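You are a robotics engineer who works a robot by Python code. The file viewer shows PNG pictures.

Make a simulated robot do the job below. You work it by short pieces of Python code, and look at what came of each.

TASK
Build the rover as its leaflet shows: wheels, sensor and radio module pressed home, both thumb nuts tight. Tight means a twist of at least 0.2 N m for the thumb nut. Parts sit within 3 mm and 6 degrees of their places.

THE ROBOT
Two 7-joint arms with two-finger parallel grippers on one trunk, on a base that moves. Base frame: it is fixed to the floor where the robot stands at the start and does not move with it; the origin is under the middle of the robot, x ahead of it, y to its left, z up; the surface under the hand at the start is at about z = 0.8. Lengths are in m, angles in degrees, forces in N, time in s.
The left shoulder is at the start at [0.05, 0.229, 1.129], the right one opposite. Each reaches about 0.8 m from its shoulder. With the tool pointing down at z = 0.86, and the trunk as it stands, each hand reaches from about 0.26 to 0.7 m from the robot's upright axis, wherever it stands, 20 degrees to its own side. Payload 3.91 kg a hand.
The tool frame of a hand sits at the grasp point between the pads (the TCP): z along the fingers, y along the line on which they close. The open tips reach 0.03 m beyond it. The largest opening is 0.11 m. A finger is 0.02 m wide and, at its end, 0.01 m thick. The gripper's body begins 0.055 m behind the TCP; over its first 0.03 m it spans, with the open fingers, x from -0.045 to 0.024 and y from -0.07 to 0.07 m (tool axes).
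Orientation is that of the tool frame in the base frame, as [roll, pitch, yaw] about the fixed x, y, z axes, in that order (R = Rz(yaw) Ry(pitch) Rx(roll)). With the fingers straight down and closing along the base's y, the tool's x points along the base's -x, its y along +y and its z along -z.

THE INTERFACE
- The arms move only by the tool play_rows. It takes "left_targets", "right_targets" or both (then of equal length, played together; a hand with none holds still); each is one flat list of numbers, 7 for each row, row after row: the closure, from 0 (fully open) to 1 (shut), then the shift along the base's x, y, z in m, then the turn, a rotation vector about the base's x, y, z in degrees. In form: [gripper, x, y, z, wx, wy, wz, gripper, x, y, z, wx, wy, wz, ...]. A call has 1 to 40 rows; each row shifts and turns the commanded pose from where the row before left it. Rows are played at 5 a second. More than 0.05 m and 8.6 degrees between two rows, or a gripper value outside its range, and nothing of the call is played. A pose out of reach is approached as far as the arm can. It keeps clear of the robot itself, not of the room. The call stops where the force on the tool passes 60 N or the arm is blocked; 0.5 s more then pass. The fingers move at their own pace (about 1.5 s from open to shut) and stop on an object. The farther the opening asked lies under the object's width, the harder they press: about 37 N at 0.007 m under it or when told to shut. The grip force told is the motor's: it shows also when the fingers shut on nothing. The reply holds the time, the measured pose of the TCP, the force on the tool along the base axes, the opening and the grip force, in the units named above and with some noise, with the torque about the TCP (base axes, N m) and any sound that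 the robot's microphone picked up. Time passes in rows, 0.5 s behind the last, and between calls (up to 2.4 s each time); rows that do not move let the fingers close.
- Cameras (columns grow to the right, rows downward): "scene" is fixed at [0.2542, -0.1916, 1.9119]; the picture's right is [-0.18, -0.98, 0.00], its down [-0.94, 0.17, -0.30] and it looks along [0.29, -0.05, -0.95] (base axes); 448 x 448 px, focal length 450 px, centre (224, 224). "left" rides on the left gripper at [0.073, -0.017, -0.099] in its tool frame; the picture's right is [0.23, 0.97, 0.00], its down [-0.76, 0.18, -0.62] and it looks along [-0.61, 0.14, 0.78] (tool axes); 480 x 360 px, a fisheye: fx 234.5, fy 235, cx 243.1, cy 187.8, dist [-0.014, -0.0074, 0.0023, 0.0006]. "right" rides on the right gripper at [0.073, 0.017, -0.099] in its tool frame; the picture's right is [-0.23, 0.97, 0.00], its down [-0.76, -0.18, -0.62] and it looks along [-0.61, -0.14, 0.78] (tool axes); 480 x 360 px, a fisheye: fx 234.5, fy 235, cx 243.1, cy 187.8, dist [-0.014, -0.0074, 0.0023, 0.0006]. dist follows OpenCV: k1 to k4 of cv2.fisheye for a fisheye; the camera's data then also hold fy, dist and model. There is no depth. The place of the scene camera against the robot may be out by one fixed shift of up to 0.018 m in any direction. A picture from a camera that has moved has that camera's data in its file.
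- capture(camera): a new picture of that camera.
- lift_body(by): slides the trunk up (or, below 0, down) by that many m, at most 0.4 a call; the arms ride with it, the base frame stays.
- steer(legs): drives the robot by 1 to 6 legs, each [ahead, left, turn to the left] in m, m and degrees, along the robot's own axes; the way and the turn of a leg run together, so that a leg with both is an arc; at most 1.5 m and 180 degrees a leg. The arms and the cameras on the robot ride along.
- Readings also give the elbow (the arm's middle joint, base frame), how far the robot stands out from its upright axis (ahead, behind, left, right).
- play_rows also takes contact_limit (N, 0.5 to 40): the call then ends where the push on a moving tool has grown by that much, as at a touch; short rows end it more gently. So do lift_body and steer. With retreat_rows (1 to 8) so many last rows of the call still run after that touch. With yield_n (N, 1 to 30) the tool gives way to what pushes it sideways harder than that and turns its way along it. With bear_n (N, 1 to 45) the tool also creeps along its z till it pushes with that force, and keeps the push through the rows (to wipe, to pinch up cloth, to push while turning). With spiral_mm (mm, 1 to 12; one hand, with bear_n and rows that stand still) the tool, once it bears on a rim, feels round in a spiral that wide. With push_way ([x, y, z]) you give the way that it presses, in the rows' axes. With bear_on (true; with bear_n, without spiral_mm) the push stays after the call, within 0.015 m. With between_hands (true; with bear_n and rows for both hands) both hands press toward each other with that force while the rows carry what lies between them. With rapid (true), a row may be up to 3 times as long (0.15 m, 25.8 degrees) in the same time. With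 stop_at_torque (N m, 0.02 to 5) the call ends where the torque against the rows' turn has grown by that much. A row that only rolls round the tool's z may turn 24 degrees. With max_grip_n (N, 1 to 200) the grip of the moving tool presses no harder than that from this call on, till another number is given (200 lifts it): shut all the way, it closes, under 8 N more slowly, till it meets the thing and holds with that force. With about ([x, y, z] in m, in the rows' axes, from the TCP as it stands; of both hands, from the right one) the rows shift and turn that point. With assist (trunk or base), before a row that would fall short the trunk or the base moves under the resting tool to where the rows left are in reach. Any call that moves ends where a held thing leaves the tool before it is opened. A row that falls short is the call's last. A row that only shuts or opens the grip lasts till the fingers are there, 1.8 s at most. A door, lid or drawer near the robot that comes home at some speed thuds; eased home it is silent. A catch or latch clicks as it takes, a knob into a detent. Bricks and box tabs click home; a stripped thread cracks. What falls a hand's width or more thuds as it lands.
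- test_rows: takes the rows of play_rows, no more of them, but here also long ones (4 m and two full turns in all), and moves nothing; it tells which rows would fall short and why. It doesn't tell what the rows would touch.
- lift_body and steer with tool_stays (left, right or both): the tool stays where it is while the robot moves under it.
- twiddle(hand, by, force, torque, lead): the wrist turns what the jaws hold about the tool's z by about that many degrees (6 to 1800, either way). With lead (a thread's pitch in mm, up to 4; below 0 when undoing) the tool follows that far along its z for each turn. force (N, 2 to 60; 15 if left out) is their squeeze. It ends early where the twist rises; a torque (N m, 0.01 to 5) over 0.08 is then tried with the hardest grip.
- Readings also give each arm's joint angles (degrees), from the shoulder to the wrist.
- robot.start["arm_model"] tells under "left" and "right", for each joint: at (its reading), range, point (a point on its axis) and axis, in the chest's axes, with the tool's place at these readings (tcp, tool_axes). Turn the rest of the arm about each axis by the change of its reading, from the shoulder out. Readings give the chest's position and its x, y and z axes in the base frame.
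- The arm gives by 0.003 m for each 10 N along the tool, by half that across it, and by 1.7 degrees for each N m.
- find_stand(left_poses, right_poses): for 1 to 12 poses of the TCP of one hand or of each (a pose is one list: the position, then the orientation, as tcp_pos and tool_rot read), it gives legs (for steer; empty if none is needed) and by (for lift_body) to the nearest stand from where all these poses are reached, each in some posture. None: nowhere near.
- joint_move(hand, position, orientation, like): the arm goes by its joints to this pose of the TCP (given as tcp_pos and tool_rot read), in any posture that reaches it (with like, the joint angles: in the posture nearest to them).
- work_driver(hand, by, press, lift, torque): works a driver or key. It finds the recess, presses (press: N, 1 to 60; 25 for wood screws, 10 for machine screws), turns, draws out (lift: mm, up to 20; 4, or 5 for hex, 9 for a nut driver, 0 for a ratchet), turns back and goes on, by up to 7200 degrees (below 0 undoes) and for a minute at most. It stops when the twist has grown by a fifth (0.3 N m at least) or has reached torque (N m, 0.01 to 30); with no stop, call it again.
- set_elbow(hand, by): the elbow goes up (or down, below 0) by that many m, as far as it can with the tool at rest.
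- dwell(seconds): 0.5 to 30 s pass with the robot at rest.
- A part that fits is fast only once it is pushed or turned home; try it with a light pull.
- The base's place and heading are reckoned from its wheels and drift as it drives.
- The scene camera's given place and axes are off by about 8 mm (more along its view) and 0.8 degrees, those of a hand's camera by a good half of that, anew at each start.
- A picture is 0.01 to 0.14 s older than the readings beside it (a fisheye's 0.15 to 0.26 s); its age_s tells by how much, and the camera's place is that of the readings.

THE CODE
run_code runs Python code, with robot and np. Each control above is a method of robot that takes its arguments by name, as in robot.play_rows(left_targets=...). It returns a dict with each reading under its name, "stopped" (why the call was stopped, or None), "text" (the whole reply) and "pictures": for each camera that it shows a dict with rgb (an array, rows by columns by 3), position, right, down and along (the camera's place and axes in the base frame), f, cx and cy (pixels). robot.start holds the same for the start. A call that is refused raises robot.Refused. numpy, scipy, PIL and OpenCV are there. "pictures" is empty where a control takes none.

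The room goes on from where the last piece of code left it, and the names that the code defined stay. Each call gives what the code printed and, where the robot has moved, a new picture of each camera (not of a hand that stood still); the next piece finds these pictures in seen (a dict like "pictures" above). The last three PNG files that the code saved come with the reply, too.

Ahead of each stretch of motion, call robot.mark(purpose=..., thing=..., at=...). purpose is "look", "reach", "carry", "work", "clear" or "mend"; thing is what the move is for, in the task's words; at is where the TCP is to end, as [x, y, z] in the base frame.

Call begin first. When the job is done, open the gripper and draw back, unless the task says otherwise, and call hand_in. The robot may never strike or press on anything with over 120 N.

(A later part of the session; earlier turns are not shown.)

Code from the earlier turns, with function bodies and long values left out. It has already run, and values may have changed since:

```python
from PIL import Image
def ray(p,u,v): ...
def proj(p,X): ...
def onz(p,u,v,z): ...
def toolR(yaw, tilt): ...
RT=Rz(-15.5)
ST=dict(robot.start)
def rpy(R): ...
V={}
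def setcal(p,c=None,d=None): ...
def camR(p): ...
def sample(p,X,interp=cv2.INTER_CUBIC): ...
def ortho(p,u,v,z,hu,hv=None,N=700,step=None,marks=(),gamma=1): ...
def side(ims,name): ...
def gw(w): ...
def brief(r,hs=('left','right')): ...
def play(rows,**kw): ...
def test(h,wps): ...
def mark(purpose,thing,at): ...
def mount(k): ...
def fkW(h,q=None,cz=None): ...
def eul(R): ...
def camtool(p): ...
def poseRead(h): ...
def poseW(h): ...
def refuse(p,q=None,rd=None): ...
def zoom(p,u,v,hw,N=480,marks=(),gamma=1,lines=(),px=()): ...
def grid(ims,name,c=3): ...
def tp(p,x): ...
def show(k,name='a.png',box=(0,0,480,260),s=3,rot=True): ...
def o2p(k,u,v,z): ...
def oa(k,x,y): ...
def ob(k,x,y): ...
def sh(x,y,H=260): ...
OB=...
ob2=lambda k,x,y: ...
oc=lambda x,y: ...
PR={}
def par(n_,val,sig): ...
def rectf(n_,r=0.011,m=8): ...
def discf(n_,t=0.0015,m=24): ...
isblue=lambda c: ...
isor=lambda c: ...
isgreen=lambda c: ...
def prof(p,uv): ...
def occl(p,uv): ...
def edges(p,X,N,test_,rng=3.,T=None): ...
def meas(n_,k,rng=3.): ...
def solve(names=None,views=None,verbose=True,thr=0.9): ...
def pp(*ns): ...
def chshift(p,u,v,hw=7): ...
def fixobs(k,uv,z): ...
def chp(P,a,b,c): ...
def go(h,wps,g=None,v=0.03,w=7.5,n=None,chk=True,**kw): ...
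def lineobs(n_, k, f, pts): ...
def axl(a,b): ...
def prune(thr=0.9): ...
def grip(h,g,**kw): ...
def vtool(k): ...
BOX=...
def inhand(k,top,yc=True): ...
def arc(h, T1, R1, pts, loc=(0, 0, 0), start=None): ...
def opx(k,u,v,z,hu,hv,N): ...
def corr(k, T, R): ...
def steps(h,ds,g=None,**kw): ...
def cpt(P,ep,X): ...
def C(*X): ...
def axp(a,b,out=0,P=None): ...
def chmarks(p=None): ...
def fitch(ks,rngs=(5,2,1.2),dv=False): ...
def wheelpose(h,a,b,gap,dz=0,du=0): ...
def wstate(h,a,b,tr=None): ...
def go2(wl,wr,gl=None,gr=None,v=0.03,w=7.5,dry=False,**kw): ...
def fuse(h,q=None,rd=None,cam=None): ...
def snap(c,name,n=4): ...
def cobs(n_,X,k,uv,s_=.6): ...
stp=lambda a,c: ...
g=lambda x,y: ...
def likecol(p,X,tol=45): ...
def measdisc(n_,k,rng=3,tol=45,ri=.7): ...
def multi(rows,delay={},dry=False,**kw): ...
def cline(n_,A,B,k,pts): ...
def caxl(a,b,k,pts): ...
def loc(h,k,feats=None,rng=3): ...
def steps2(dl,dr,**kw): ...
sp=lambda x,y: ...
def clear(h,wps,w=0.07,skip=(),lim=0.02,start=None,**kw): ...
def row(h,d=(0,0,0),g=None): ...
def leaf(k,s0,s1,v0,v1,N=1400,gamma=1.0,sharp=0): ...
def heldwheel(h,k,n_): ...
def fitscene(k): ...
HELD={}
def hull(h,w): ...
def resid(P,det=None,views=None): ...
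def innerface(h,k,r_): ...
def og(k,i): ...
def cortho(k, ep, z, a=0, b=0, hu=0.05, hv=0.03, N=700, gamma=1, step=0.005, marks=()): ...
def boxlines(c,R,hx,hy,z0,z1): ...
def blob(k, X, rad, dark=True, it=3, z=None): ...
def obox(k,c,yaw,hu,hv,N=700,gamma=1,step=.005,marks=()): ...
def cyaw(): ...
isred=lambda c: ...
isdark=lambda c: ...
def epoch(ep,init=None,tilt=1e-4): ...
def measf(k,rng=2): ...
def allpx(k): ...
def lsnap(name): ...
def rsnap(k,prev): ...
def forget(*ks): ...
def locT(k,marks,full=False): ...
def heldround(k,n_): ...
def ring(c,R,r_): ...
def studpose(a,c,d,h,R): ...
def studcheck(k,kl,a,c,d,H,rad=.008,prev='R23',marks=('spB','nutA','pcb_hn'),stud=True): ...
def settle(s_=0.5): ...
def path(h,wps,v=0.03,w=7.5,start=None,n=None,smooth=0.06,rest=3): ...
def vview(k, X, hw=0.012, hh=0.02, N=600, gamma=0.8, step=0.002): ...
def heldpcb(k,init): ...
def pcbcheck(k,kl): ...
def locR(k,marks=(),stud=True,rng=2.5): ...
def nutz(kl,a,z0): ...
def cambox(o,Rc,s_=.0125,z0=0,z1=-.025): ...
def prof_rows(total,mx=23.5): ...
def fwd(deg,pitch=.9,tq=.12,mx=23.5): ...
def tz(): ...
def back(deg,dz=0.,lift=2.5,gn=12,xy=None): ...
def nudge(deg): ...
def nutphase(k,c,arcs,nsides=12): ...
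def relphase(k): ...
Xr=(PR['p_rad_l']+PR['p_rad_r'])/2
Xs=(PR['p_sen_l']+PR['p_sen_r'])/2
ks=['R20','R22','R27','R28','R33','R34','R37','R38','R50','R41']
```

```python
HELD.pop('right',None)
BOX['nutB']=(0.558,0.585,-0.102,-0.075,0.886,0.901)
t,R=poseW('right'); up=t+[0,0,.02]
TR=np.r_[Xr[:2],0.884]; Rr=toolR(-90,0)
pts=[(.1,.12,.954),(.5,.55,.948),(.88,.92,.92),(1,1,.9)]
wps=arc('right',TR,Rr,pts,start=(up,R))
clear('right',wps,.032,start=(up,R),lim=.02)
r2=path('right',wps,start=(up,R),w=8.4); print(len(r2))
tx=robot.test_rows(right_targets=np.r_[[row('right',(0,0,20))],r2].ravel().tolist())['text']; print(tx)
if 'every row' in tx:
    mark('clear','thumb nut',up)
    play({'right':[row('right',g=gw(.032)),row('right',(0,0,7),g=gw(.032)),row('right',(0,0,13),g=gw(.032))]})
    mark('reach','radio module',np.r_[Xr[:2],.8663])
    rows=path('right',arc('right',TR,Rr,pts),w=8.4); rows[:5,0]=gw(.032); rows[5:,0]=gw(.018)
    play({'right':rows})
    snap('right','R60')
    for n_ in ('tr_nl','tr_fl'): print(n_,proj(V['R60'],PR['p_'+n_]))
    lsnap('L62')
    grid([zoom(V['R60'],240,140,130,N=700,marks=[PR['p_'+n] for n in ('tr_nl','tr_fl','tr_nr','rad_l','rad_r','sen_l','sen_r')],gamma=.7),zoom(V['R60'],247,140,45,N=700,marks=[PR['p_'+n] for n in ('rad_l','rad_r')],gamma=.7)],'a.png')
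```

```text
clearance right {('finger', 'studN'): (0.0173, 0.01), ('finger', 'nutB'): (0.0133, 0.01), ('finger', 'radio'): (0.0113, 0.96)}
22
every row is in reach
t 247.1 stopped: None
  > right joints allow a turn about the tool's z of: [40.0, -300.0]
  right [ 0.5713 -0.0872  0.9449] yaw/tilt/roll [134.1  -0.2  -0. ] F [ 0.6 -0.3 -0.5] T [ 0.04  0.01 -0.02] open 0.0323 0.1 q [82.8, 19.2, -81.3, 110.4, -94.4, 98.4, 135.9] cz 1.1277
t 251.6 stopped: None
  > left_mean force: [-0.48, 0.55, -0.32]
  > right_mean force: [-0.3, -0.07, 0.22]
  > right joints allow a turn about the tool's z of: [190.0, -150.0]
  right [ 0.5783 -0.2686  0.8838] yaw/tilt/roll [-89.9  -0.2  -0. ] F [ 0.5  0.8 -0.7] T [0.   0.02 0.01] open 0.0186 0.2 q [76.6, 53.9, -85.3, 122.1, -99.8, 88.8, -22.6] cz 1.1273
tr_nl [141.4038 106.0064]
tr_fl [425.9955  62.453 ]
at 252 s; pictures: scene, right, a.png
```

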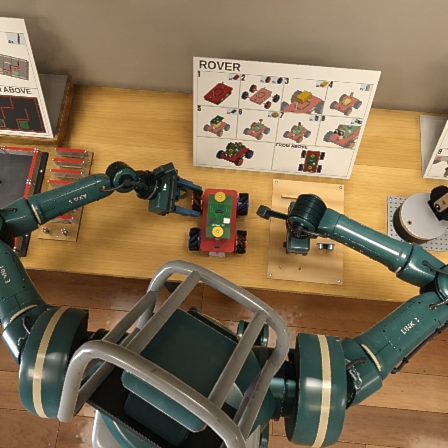

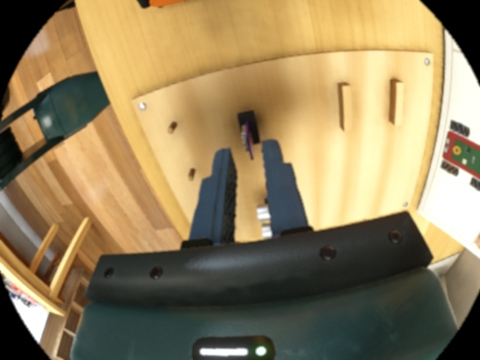

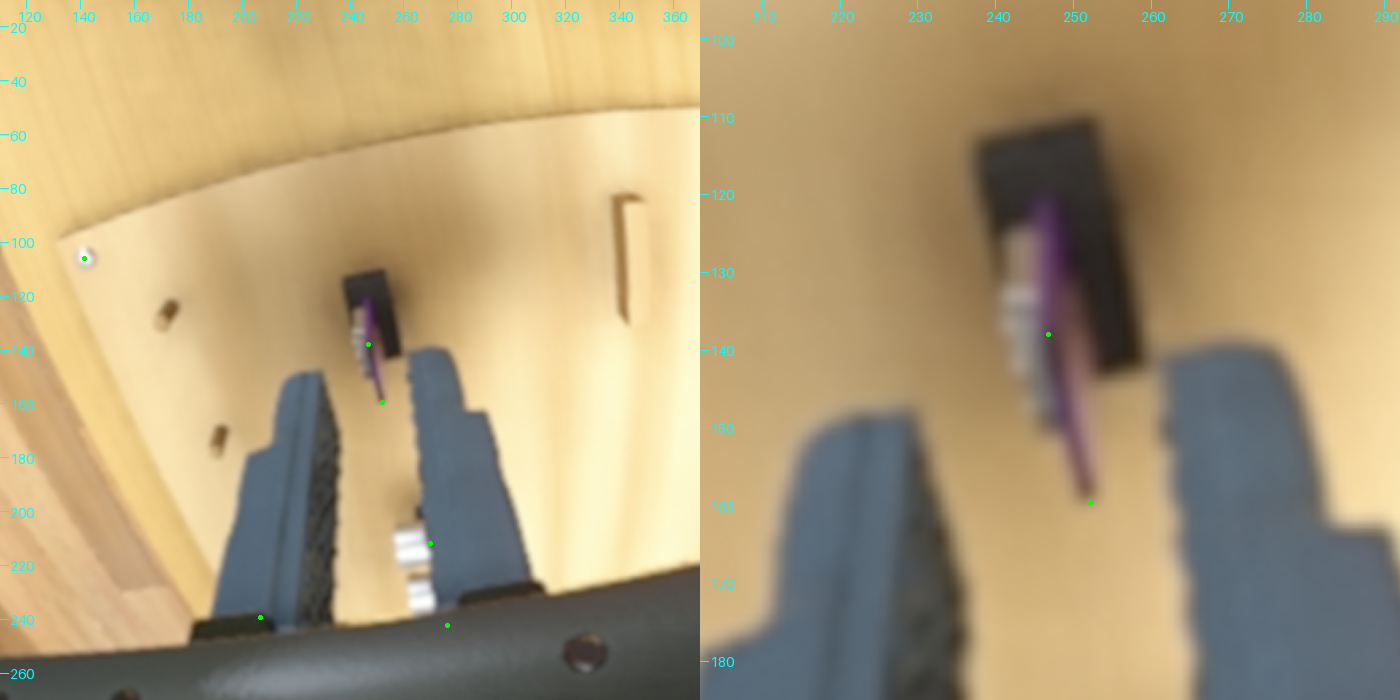

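```python
for n_ in ('tr_nl','tr_fl','tr_fr'): OB[n_]['R60']=blob('R60',PR['p_'+n_],.006,n_!='tr_nl'); print(n_,OB[n_]['R60']-proj(V['R60'],PR['p_'+n_]))
OB['tr_fl'].pop('R60'); OB['tr_fr'].pop('R60')
OB['rad_l']['R60']=(246.9,138.2); OB['rad_r']['R60']=(252.1,159.2)
solve(['dv_R60'],['R60']); print(vtool('R60')[0],eul(vtool('R60')[1]))
T,Rg=corr('R60',np.r_[Xr[:2],0.8660],Rr); print(T-poseW('right')[0])
rows=path('right',[(T,Rg)],n=5,rest=2); rows[:,0]=gw(.018); rows[2:,0]=gw(.013)
play({'right':rows})
rsnap('R61','R60'); OB['tr_nl']['R61']=blob('R61',PR['p_tr_nl'],.006,False); solve(['dv_R61'],['R61']); print(vtool('R61')[0])
tv=vtool('R61')
grid([zoom(V['R61'],247,150,45,N=700,marks=[PR['p_'+n] for n in ('rad_l','rad_r')],lines=[[tv[0]+tv[1]@[x,0,.021] for x in (-.01,.01)]],gamma=.7)],'a.png')
```

```text
tr_nl [-0.1149 -0.9156]
tr_fl [ 1.5311 -0.5693]
tr_fr [1.1516 0.0614]
rms 0.66 n 6
{}
[ 0.5784 -0.2688  0.884 ] [-89.84  -0.14  -0.  ]
[ 0.0008  0.0005 -0.018 ]
t 252.9 stopped: None
  > left_mean force: [-0.24, 0.22, -0.38]
  > right_mean force: [0.14, 0.04, 0.05]
  > right joints allow a turn about the tool's z of: [200.0, -150.0]
  right [ 0.5801 -0.268   0.8644] yaw/tilt/roll [-89.9   0.4  -0. ] F [ 0.1 -0.1 -0.2] T [-0.01  0.01 -0.01] open 0.0133 0.0 q [74.7, 53.1, -86.7, 121.0, -102.6, 87.4, -22.6] cz 1.1273
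rms 0.26 n 2
{}
[ 0.5799 -0.2684  0.8651]
at 253 s; pictures: scene, right, a.png
```

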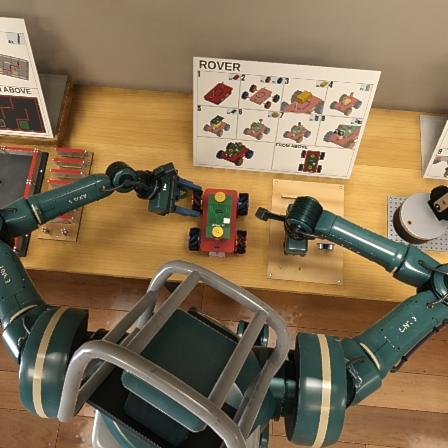

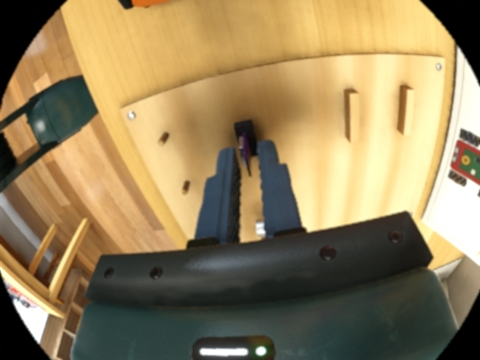

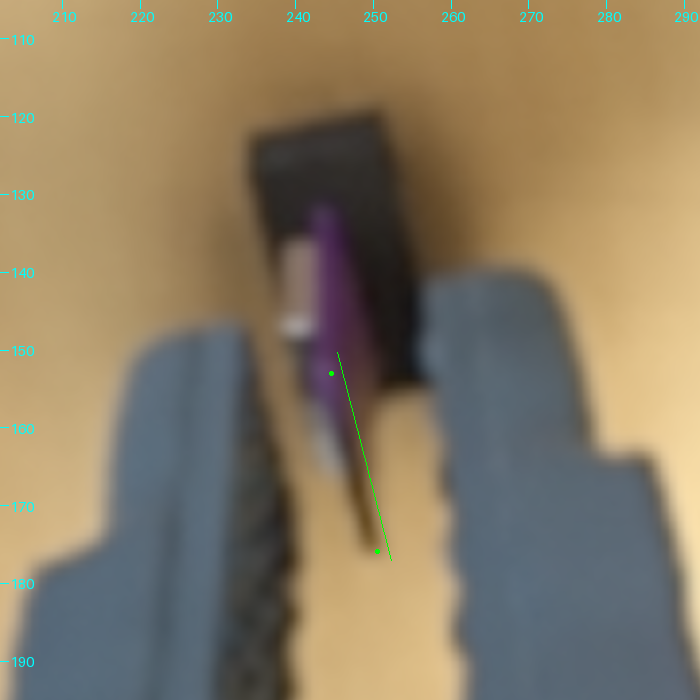

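```python
play({'right':[row('right',(-1.0,0,1.2),g=gw(.013)),row('right',g=1),row('right',g=1)]},max_grip_n=200)
rsnap('R62','R61'); OB['tr_nl']['R62']=blob('R62',PR['p_tr_nl'],.006,False); solve(['dv_R62'],['R62']); tv=vtool('R62'); print(tv[0])
grid([zoom(V['R62'],247,150,45,N=700,marks=[PR['p_'+n] for n in ('rad_l','rad_r')],gamma=.6)],'a.png')
```

```text
t 253.8 stopped: None
  > left_mean force: [-0.5, 0.84, 0.14]
  > right_mean force: [0.32, -0.13, -0.19]
  > right joints allow a turn about the tool's z of: [200.0, -150.0]
  right [ 0.5785 -0.2682  0.8669] yaw/tilt/roll [-89.9   0.4  -0. ] F [-0.1  0.2  1.1] T [ 0.04  0.   -0.03] open 0.0006 36.6 q [74.7, 53.3, -86.6, 121.3, -102.5, 87.5, -22.5] cz 1.1273
rms 0.31 n 2
{}
[ 0.5785 -0.2682  0.8664]
at 254 s; pictures: scene, right, a.png
```

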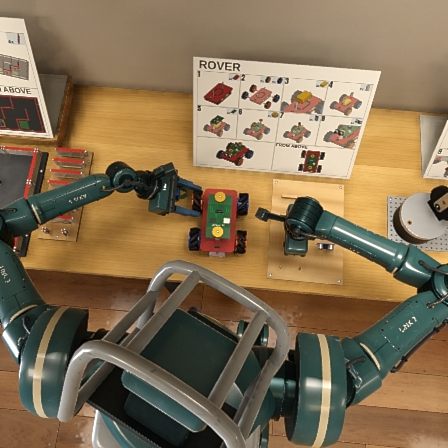

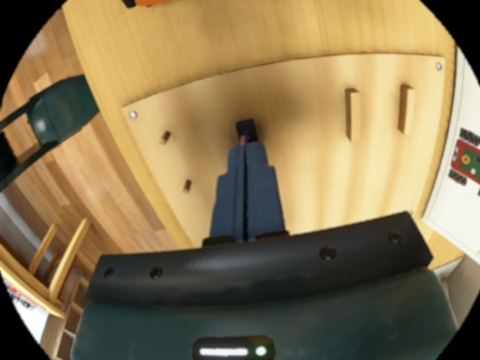

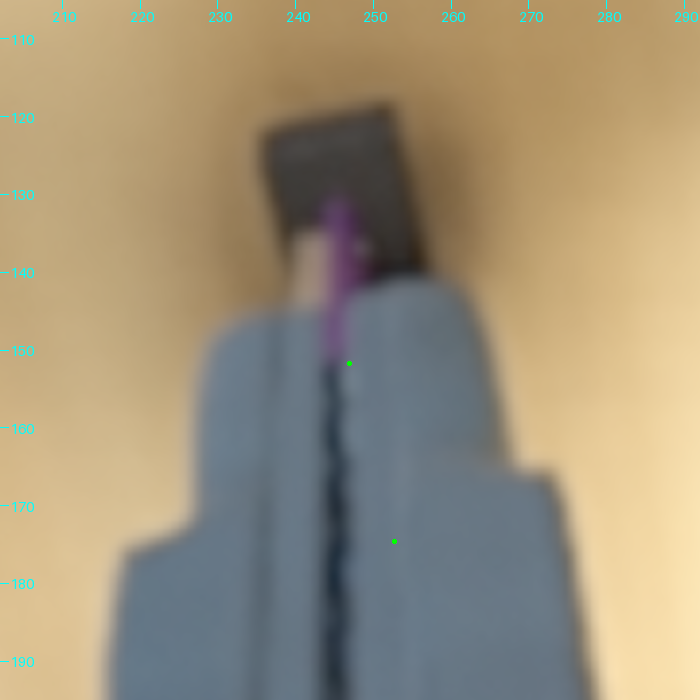

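```python
for k in ('R56','R57'): locR(k)
print(PR['pcb2'])
grid([cortho(k,'e',.042,a=.0104,b=0,hu=.014,hv=.016,N=500,step=.002,gamma=.6) for k in ('R56','R57','R45','R46','R47','L62')],'a.png')
```

```text
rms 1.06 n 51
{('b_2', 'R56'): 1.12}
rms 0.7 n 42
{}
dv_R56 [ 0.1  0.3 -0.4 -0.1 -0.  -0.1] +- [0.4 0.4 0.5 1.2 1.2 1.2]
rms 0.68 n 49
{}
rms 0.67 n 45
{}
dv_R57 [ 0.  -0.6 -0.6  0.3 -0.   0.1] +- [0.3 0.5 0.4 1.2 1.2 1.2]
[ 0.6162 -0.0869  0.0343  0.8872  0.056   0.0289  0.0015]
at 254 s; pictures: a.png
```

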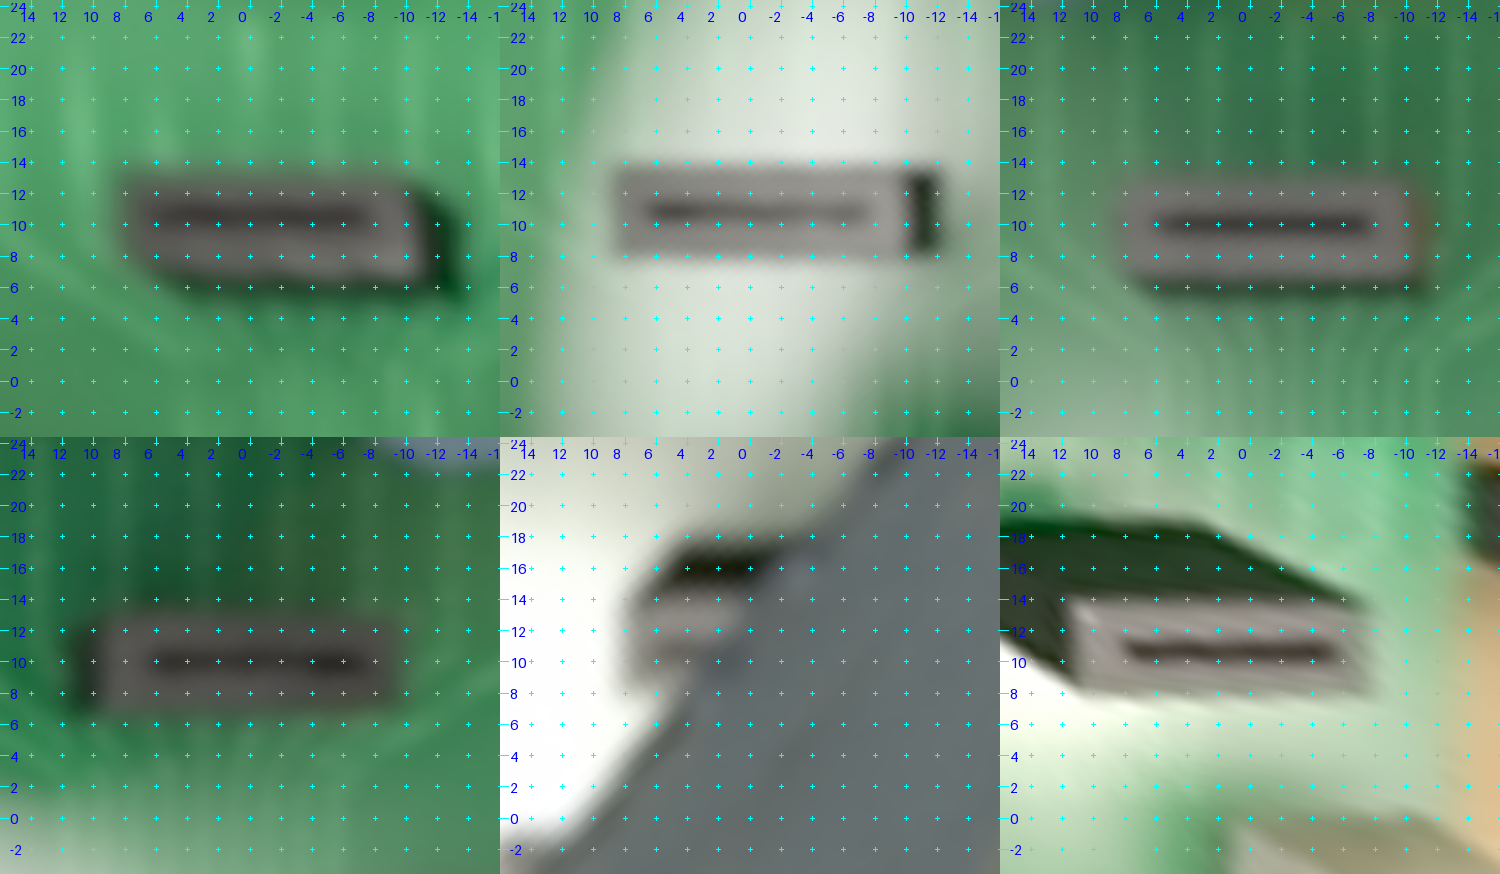

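```python
XS=C(.0103,0.0001,.0412); print(XS)
HELD['right']=np.array([[x,y,z] for x in (-.0085,0,.0085) for y in (-.004,.001) for z in (.03,.045,.06)])
BOX.pop('radio',None)
Rr2=toolR(-88,0); TP=XS+[0,0,.0655]
t,R=poseW('right'); up=t+[0,0,.016]
pts=[(0.02,0,.905),(.25,.3,.955),(.7,.8,.98),(.98,1,.975)]
wps=arc('right',TP,Rr2,pts,start=(up,R)); clear('right',wps,.002,start=(up,R),lim=.02)
r2=path('right',wps,start=(up,R)); print(len(r2))
rows=np.r_[[row('right',(0,0,d)) for d in (2,5,9)],r2]
tx=robot.test_rows(right_targets=rows.ravel().tolist())['text']; print(tx)
mark('carry','radio module',XS+[0,0,.052])
r=steps('right',[(0,0,2),(0,0,4),(0,0,5),(0,0,5)],contact_limit=12)
if not r['stopped']:
    go('right',arc('right',TP,Rr2,pts))
    rsnap('R63','R46'); lsnap('L63'); tv=locR('R63'); print(tv[0]-XS,eul(tv[1]))
    grid([zoom(V['R63'],247,130,40,N=700,marks=[XS],gamma=.6),vview('L63',XS+[0,0,.012],.02,.02,N=700)],'a.png')
```

```text
[ 0.6259 -0.0862  0.8947]
clearance right {('held', 'rsock'): (0.0072, 1.0), ('held', 'conn'): (0.0135, 1.0), ('held', 'pcb'): (0.0142, 1.0), ('held', 'nutA'): (0.0188, 1.0)}
14
every row is in reach
t 255.0 stopped: None
  > right joints allow a turn about the tool's z of: [190.0, -150.0]
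  right [ 0.5788 -0.268   0.8829] yaw/tilt/roll [-89.9   0.3   0. ] F [ 0.6  0.5 -0.4] T [-0.05 -0.02  0.  ] open 0.0006 36.2 q [76.3, 53.5, -85.2, 122.0, -100.3, 89.3, -22.3] cz 1.1273
t 257.9 stopped: None
  > left_mean force: [0.32, 0.29, -0.46]
  > right_mean force: [0.17, 0.0, 0.28]
  > right joints allow a turn about the tool's z of: [180.0, -160.0]
  right [ 0.6245 -0.0875  0.9584] yaw/tilt/roll [-88.2  -0.2  -0. ] F [-0.4  0.5  0.5] T [0.   0.03 0.  ] open 0.0006 36.8 q [87.2, 18.0, -82.5, 98.8, -91.5, 96.8, -11.7] cz 1.1245
rms 1.06 n 55
{('b_2', 'R63'): 0.68, ('c_e', 'R63'): 0.96}
rms 0.82 n 44
{('c_e', 'R63'): 0.8}
dv_R63 [ 0.6 -0.4  0.2  0.2  0.2  0.2] +- [0.4 0.4 0.6 1.1 1.2 1.2]
[-0.0006 -0.0012  0.0637] [-88.17  -0.19   0.05]
at 258 s; pictures: scene, right, a.png
```

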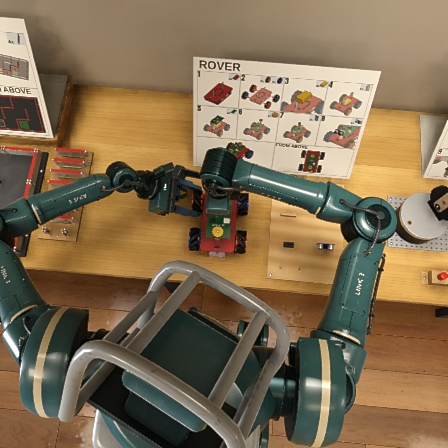

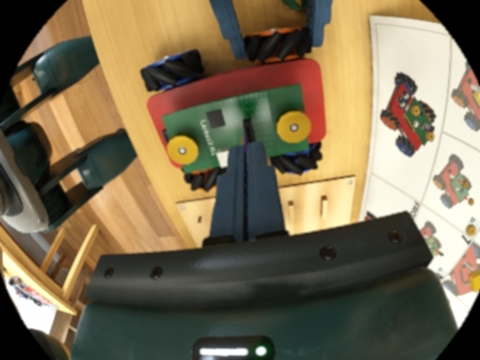

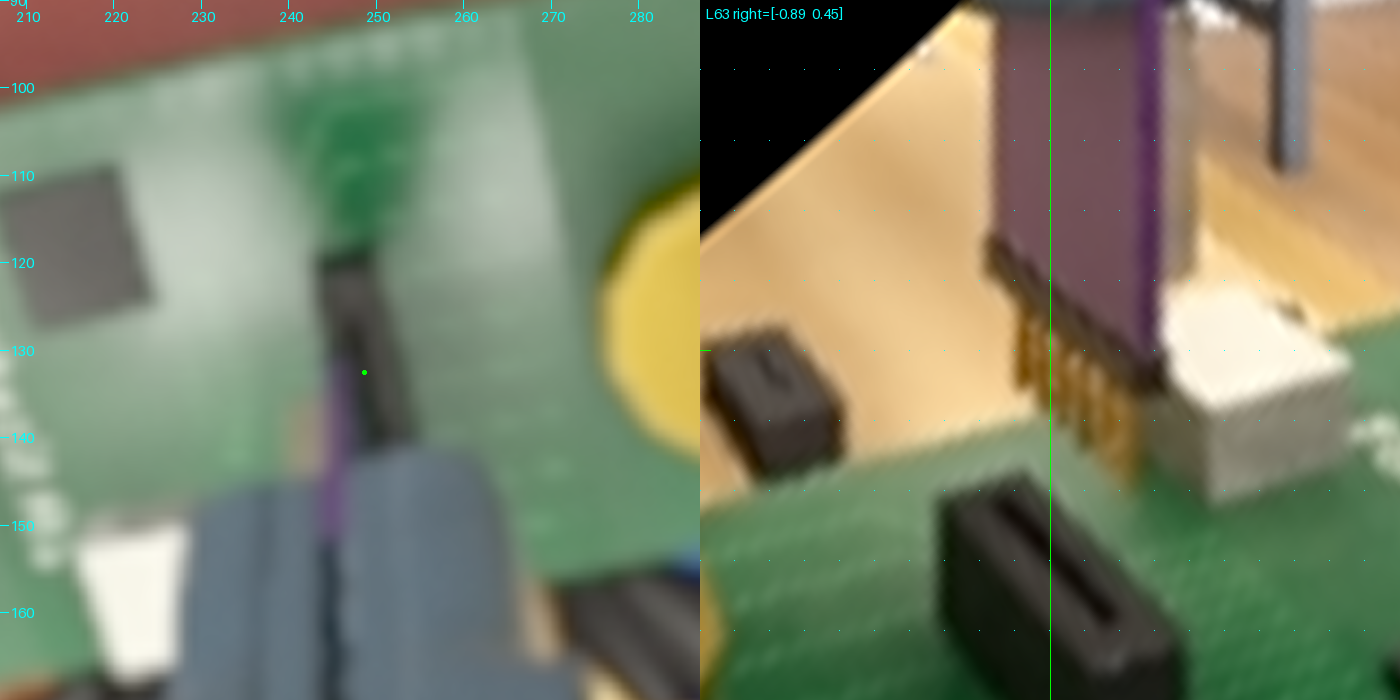

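```python
def onplane(k,uv,P0,n):
    o,d=ray(V[k],*uv); return o+d*((P0-o)@n)/(d@n)
def vpx(k,X,hw,hh,N):
    p=V[k]; d=X-p['position']; d[2]=0; d/=np.linalg.norm(d); rt=np.array([d[1],-d[0],0]); s_=N/(2*hh)
    return lambda x,y: tuple(proj(p,X+(x/s_-hw)*rt+(hh-y/s_)*np.array([0,0,1.])))
t,R=tv
# purple near edge, centroid per row
for k in ('R62','R63'):
    I=V[k]['rgb']; t_,R_=vtool(k)
    for y in (133,136,140,144,148,150):
        s_=(I[y,238:254,2]+I[y,238:254,0]*.5-1.5*I[y,238:254,1]); w=np.clip(s_-np.median(s_)-.3*(s_.max()-np.median(s_)),0,None); x=238+(w*np.arange(16)).sum()/w.sum()
        print(k,y,round(x,2),(R_.T@(onplane(k,(x,y),t_+R_[:,0]*.0085,R_[:,0])-t_)*1000).round(2))
f=vpx('L63',XS+[0,0,.012],.02,.02,700)
for nm,xy in dict(pinfar=(322,388),pinnear=(430,492),bdfar=(292,236),bdnear=(440,352),bdnear2=(462,348)).items():
    print(nm,[ (R.T@(onplane('L63',f(*xy),t+R[:,0]*x,R[:,0])-t)*1000).round(1) for x in {'pinfar':[-.00635],'pinnear':[.00635],'bdfar':[-.0085],'bdnear':[.0085],'bdnear2':[.0085]}[nm]])
print('slot L',(onz(V['L63'],*f(300,497),XS[2])-XS)*1000,(onz(V['L63'],*f(413,618),XS[2])-XS)*1000)
grid([obox('R63',XS,2,.014,.016,N=600,step=.002,gamma=.5),cortho('R63','e',.046,hu=.06,hv=.03,N=600,step=.005,marks=[(.0443,0,.045),(-.0441,0,.045)])],'a.png')
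```

```text
R62 133 245.59 [ 8.5  -0.14 47.85]
R62 136 245.92 [ 8.5   0.08 43.04]
R62 140 246.26 [ 8.5   0.27 37.04]
R62 144 245.56 [ 8.5  -0.21 31.7 ]
R62 148 245.17 [ 8.5  -0.47 26.61]
R62 150 245.16 [ 8.5  -0.48 24.13]
R63 133 246.19 [ 8.5   0.28 47.66]
R63 136 245.85 [ 8.5   0.03 43.06]
R63 140 245.72 [ 8.5  -0.09 37.19]
R63 144 245.46 [ 8.5  -0.27 31.73]
R63 148 245.1 [ 8.5  -0.51 26.63]
R63 150 245.13 [ 8.5  -0.5  24.14]
pinfar [array([-6.3, -1.4, 57.6])]
pinnear [array([ 6.3, -1.5, 57.7])]
bdfar [array([-8.5, -0.5, 49. ])]
bdnear [array([ 8.5, -0.9, 48.9])]
bdnear2 [array([ 8.5, -2.3, 49. ])]
slot L [-0.1918 -7.121   0.    ] [-0.6694  6.3737  0.    ]
at 258 s; pictures: a.png
```

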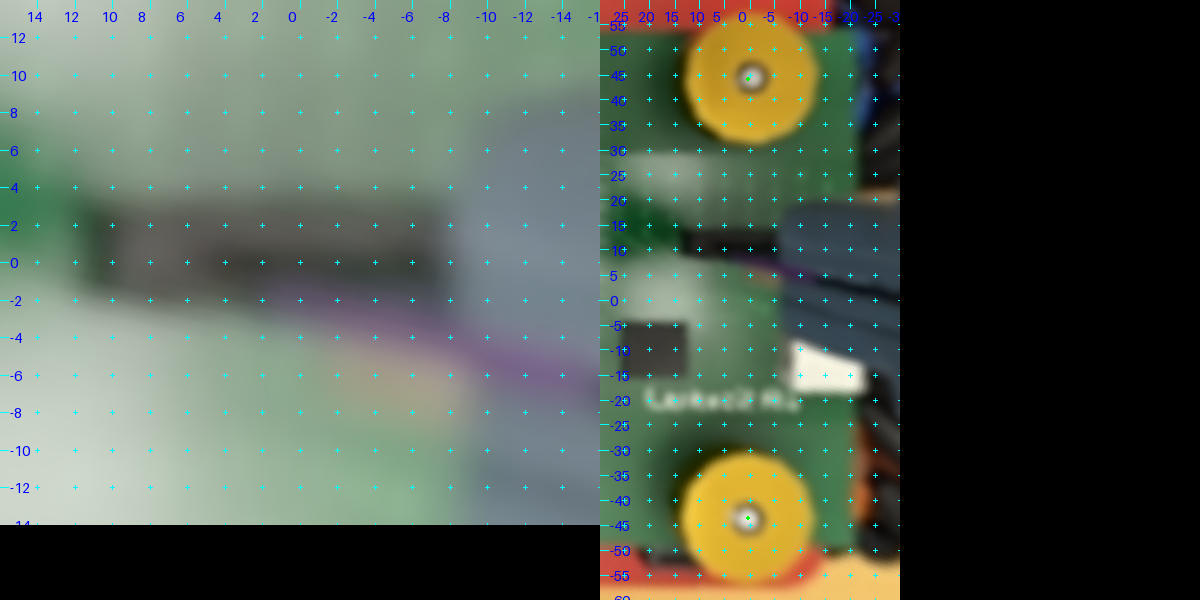

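```python
steps('right',[(.5,-.4,-2),(.3,-.2,-2),(0,0,0),(0,0,0),(0,0,0)])
rsnap('R64','R63'); lsnap('L64'); tv=locR('R64'); print(tv[0]-XS,eul(tv[1]))
grid([obox('R64',XS,2,.014,.014,N=700,step=.002,gamma=.5),vview('L64',XS+[0,0,.008],.016,.016,N=700)],'a.png')
vview('L64',XS+[0,0,.03],.025,.025,N=700).save('b.png')
```

```text
t 259.0 stopped: None
  > left_mean force: [0.32, -0.25, -0.15]
  > right_mean force: [-0.12, 0.28, -0.06]
  > right joints allow a turn about the tool's z of: [180.0, -160.0]
  right [ 0.626  -0.0871  0.9551] yaw/tilt/roll [-88.2  -0.2  -0. ] F [-0.9 -0.6  0.8] T [ 0.01 -0.03  0.01] open 0.0006 36.4 q [86.9, 18.0, -82.7, 98.6, -91.9, 96.5, -11.9] cz 1.1245
rms 0.84 n 61
{('c_e', 'R64'): 0.63}
rms 0.74 n 49
{}
dv_R64 [ 0.6 -0.6  1.1  0.2  0.2  0.1] +- [0.3 0.4 0.5 1.1 1.1 1.2]
[ 0.0008 -0.0013  0.0594] [-88.16  -0.2   -0.  ]
at 259 s; pictures: scene, right, a.png, b.png
```

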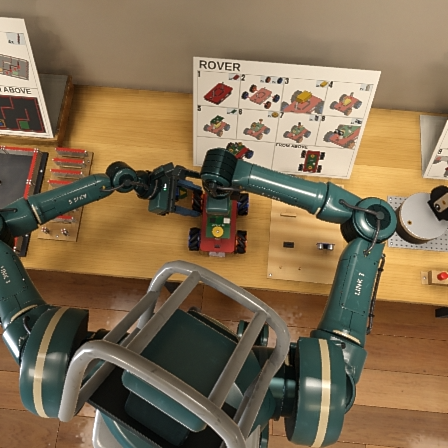

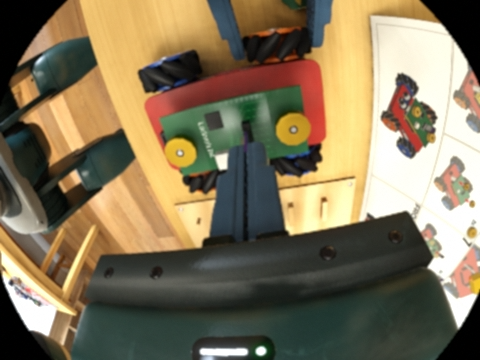

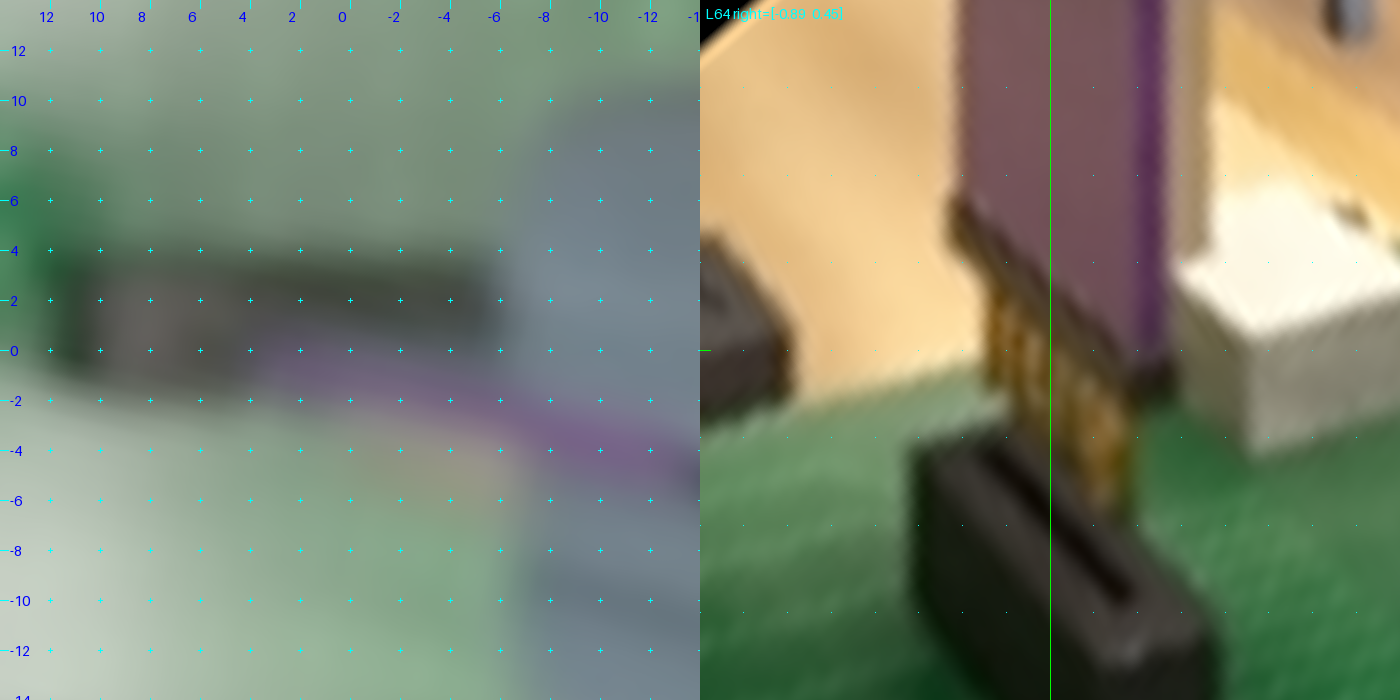

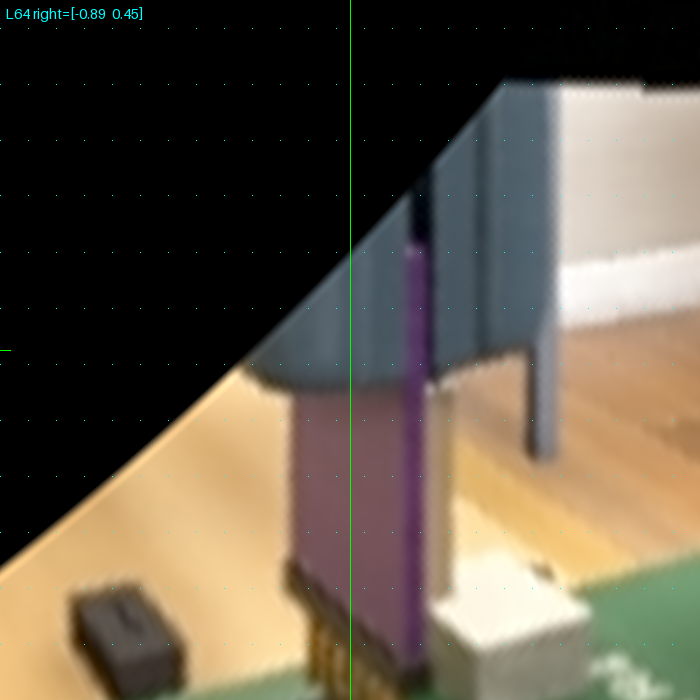

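```python
mark('work','radio module',XS+[0,0,.051])
steps('right',[(-.1,-.2,-1.2)]+[(0,0,-1.2)]*7,contact_limit=6)
lsnap('L65')
grid([vview('L64',XS+[0,0,.008],.016,.016,N=700),vview('L65',XS+[0,0,.008],.016,.016,N=700)],'a.png')
```

```text
t 261.4 stopped: stopped in row 8 (right hand): the force on the tool changed by as much as was asked; the commanded pose now lies on the row's line, as far along as the tool got
  > right joints allow a turn about the tool's z of: [180.0, -160.0]
  > stopped in row 8 (right hand): the force on the tool changed by as much as was asked; the commanded pose now lies on the row's line, as far along as the tool got
  right [ 0.6261 -0.0878  0.9487] yaw/tilt/roll [-88.2  -0.2  -0. ] F [ 0.2 -0.4 -1.3] T [0.01 0.   0.02] open 0.0006 36.2 q [86.3, 18.1, -83.2, 98.7, -92.6, 95.9, -11.9] cz 1.1244
at 261 s; pictures: scene, right, a.png
```

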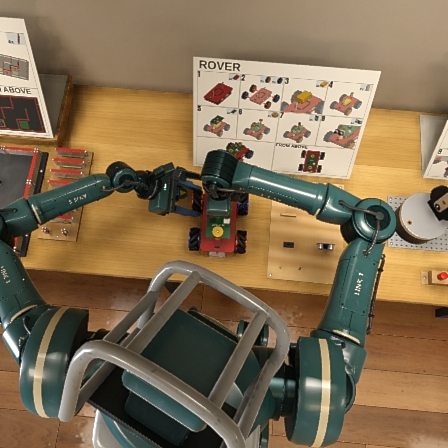

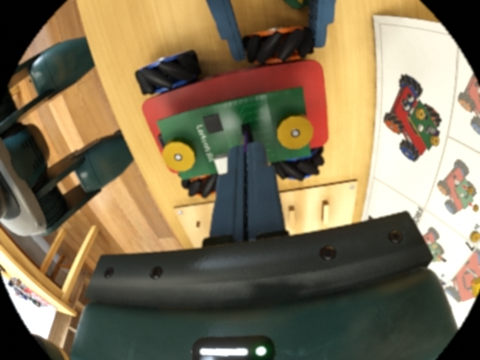

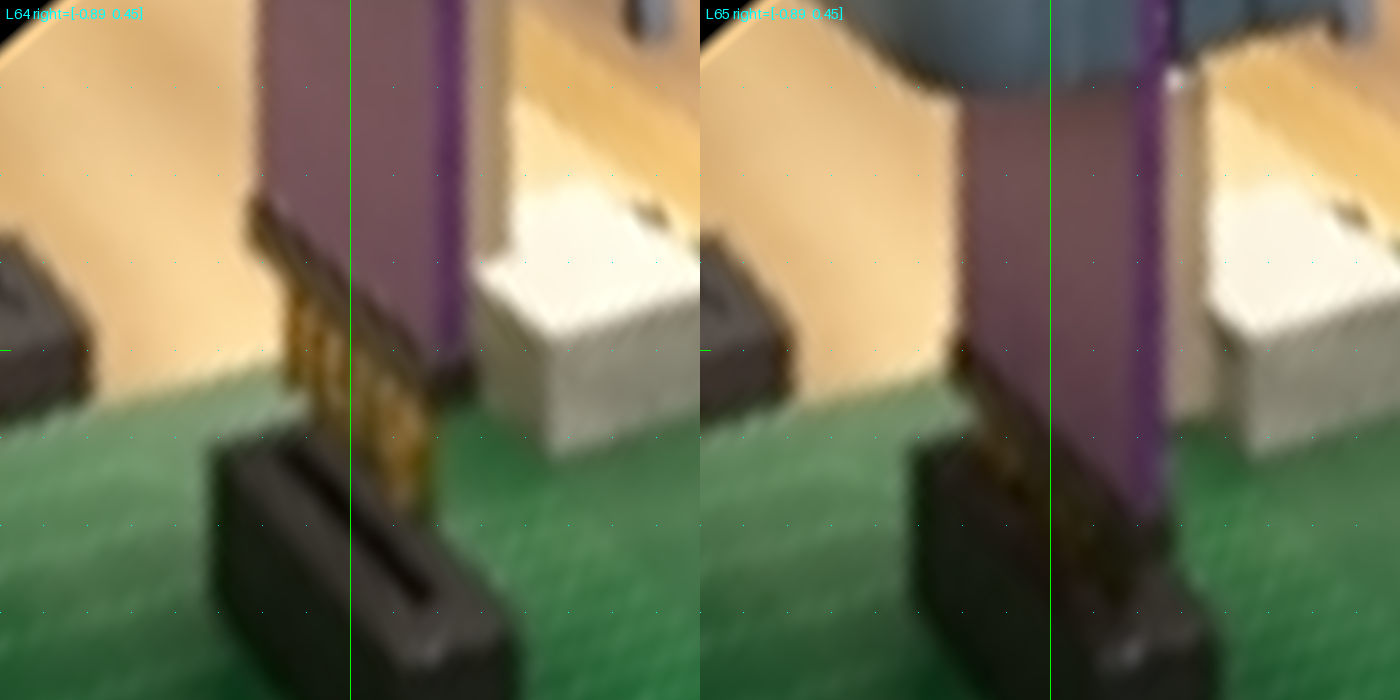

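```python
steps('right',[(0,0,-1.2)]*8,contact_limit=18)
lsnap('L66')
grid([vview('L65',XS+[0,0,.008],.016,.016,N=700,gamma=.55),vview('L66',XS+[0,0,.008],.016,.016,N=700,gamma=.55)],'a.png')
```

```text
t 263.2 stopped: None
  > right joints allow a turn about the tool's z of: [180.0, -160.0]
  > heard: snap
  right [ 0.6257 -0.0865  0.945 ] yaw/tilt/roll [-88.1  -0.1  -0. ] F [-3.7 -1.  12.9] T [-0.13  0.18 -0.03] open 0.0006 36.2 q [86.0, 17.9, -83.5, 98.5, -92.9, 95.7, -12.1] cz 1.1244
at 263 s; pictures: scene, a.png
```

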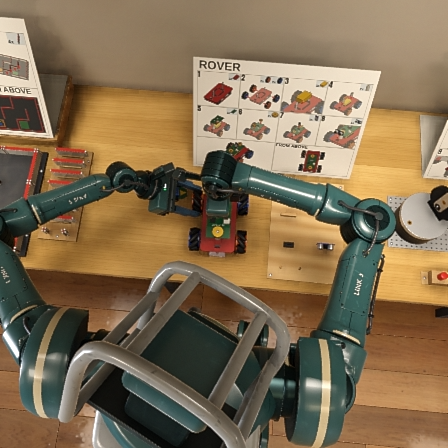

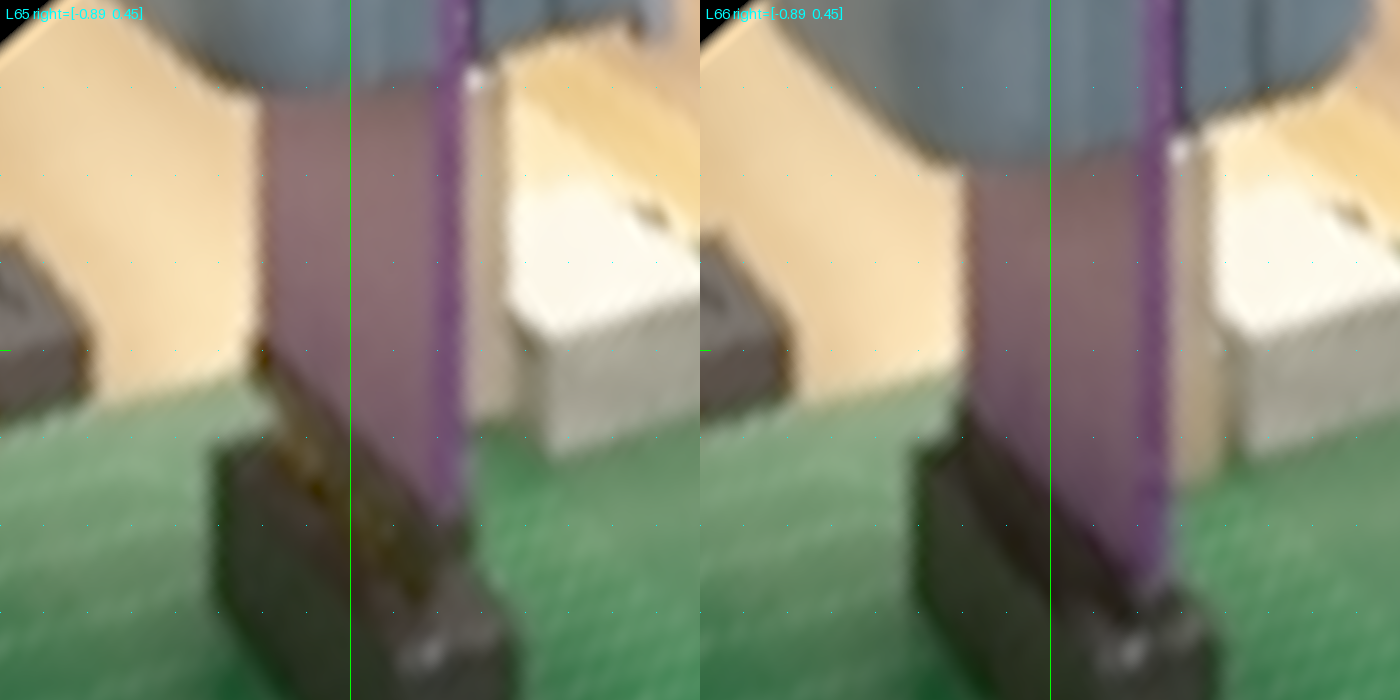

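```python
def Fm(h='right'): return RT.T@np.array(ST[h+'_mean force'])
steps('right',[(-.3,0,2),(-.2,0,2.3),(0,0,0),(0,0,0)]); print(Fm())
for i in range(3):
    fz=Fm()[2]
    if fz<-2: break
    steps('right',[(0,0,min(1.6,(fz+3)*.3)),(0,0,0),(0,0,0),(0,0,0)]); print(Fm())
lsnap('L67')
grid([vview('L66',XS+[0,0,.008],.016,.016,N=700,gamma=.55),vview('L67',XS+[0,0,.008],.016,.016,N=700,gamma=.55)],'a.png')
ks=['R20','R22','R27','R28','R33','R34','R50','R60']
grid([zoom(V[k],*proj(V[k],Xs-[.004,0,.014]),55,N=420,gamma=.7) for k in ks],'b.png',c=4)
```

```text
t 264.1 stopped: None
  > left_mean force: [1.11, -0.35, -0.93]
  > right_mean force: [0.56, 1.09, 4.93]
  > right joints allow a turn about the tool's z of: [180.0, -160.0]
  right [ 0.6257 -0.0869  0.9456] yaw/tilt/roll [-88.2  -0.3  -0. ] F [-1.5  1.2  4.1] T [ 0.01  0.03 -0.01] open 0.0006 36.4 q [86.0, 18.1, -83.4, 98.7, -92.9, 95.6, -12.0] cz 1.1249
[0.2483 1.2    4.93  ]
t 265.0 stopped: None
  > left_mean force: [0.24, -0.15, -0.38]
  > right_mean force: [0.62, 1.65, 0.07]
  > right joints allow a turn about the tool's z of: [180.0, -160.0]
  right [ 0.6255 -0.0869  0.946 ] yaw/tilt/roll [-88.2  -0.4  -0.1] F [0.1 2.7 0.9] T [0.09 0.01 0.  ] open 0.0006 36.2 q [86.0, 18.2, -83.3, 98.8, -92.8, 95.5, -12.0] cz 1.125
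[0.1565 1.7557 0.07  ]
t 265.9 stopped: None
  > left_mean force: [-0.19, 0.04, 0.01]
  > right_mean force: [0.77, 2.65, 0.04]
  > right joints allow a turn about the tool's z of: [180.0, -160.0]
  right [ 0.6255 -0.0869  0.946 ] yaw/tilt/roll [-88.2  -0.4  -0.1] F [-1.1  2.5  0.2] T [0.1  0.03 0.02] open 0.0006 36.8 q [86.0, 18.2, -83.3, 98.8, -92.8, 95.5, -12.0] cz 1.125
[0.0338 2.7594 0.04  ]
t 266.8 stopped: None
  > left_mean force: [-0.51, 0.03, 0.5]
  > right_mean force: [0.35, 0.9, -4.17]
  > right joints allow a turn about the tool's z of: [180.0, -160.0]
  right [ 0.6254 -0.0872  0.9458] yaw/tilt/roll [-88.2  -0.2  -0.2] F [ 0.6  1.  -5.5] T [ 0.04  0.01 -0.01] open 0.0006 36.6 q [86.0, 18.1, -83.4, 98.7, -92.8, 95.7, -11.9] cz 1.1249
[ 0.0968  0.9608 -4.17  ]
at 267 s; pictures: scene, a.png, b.png
```

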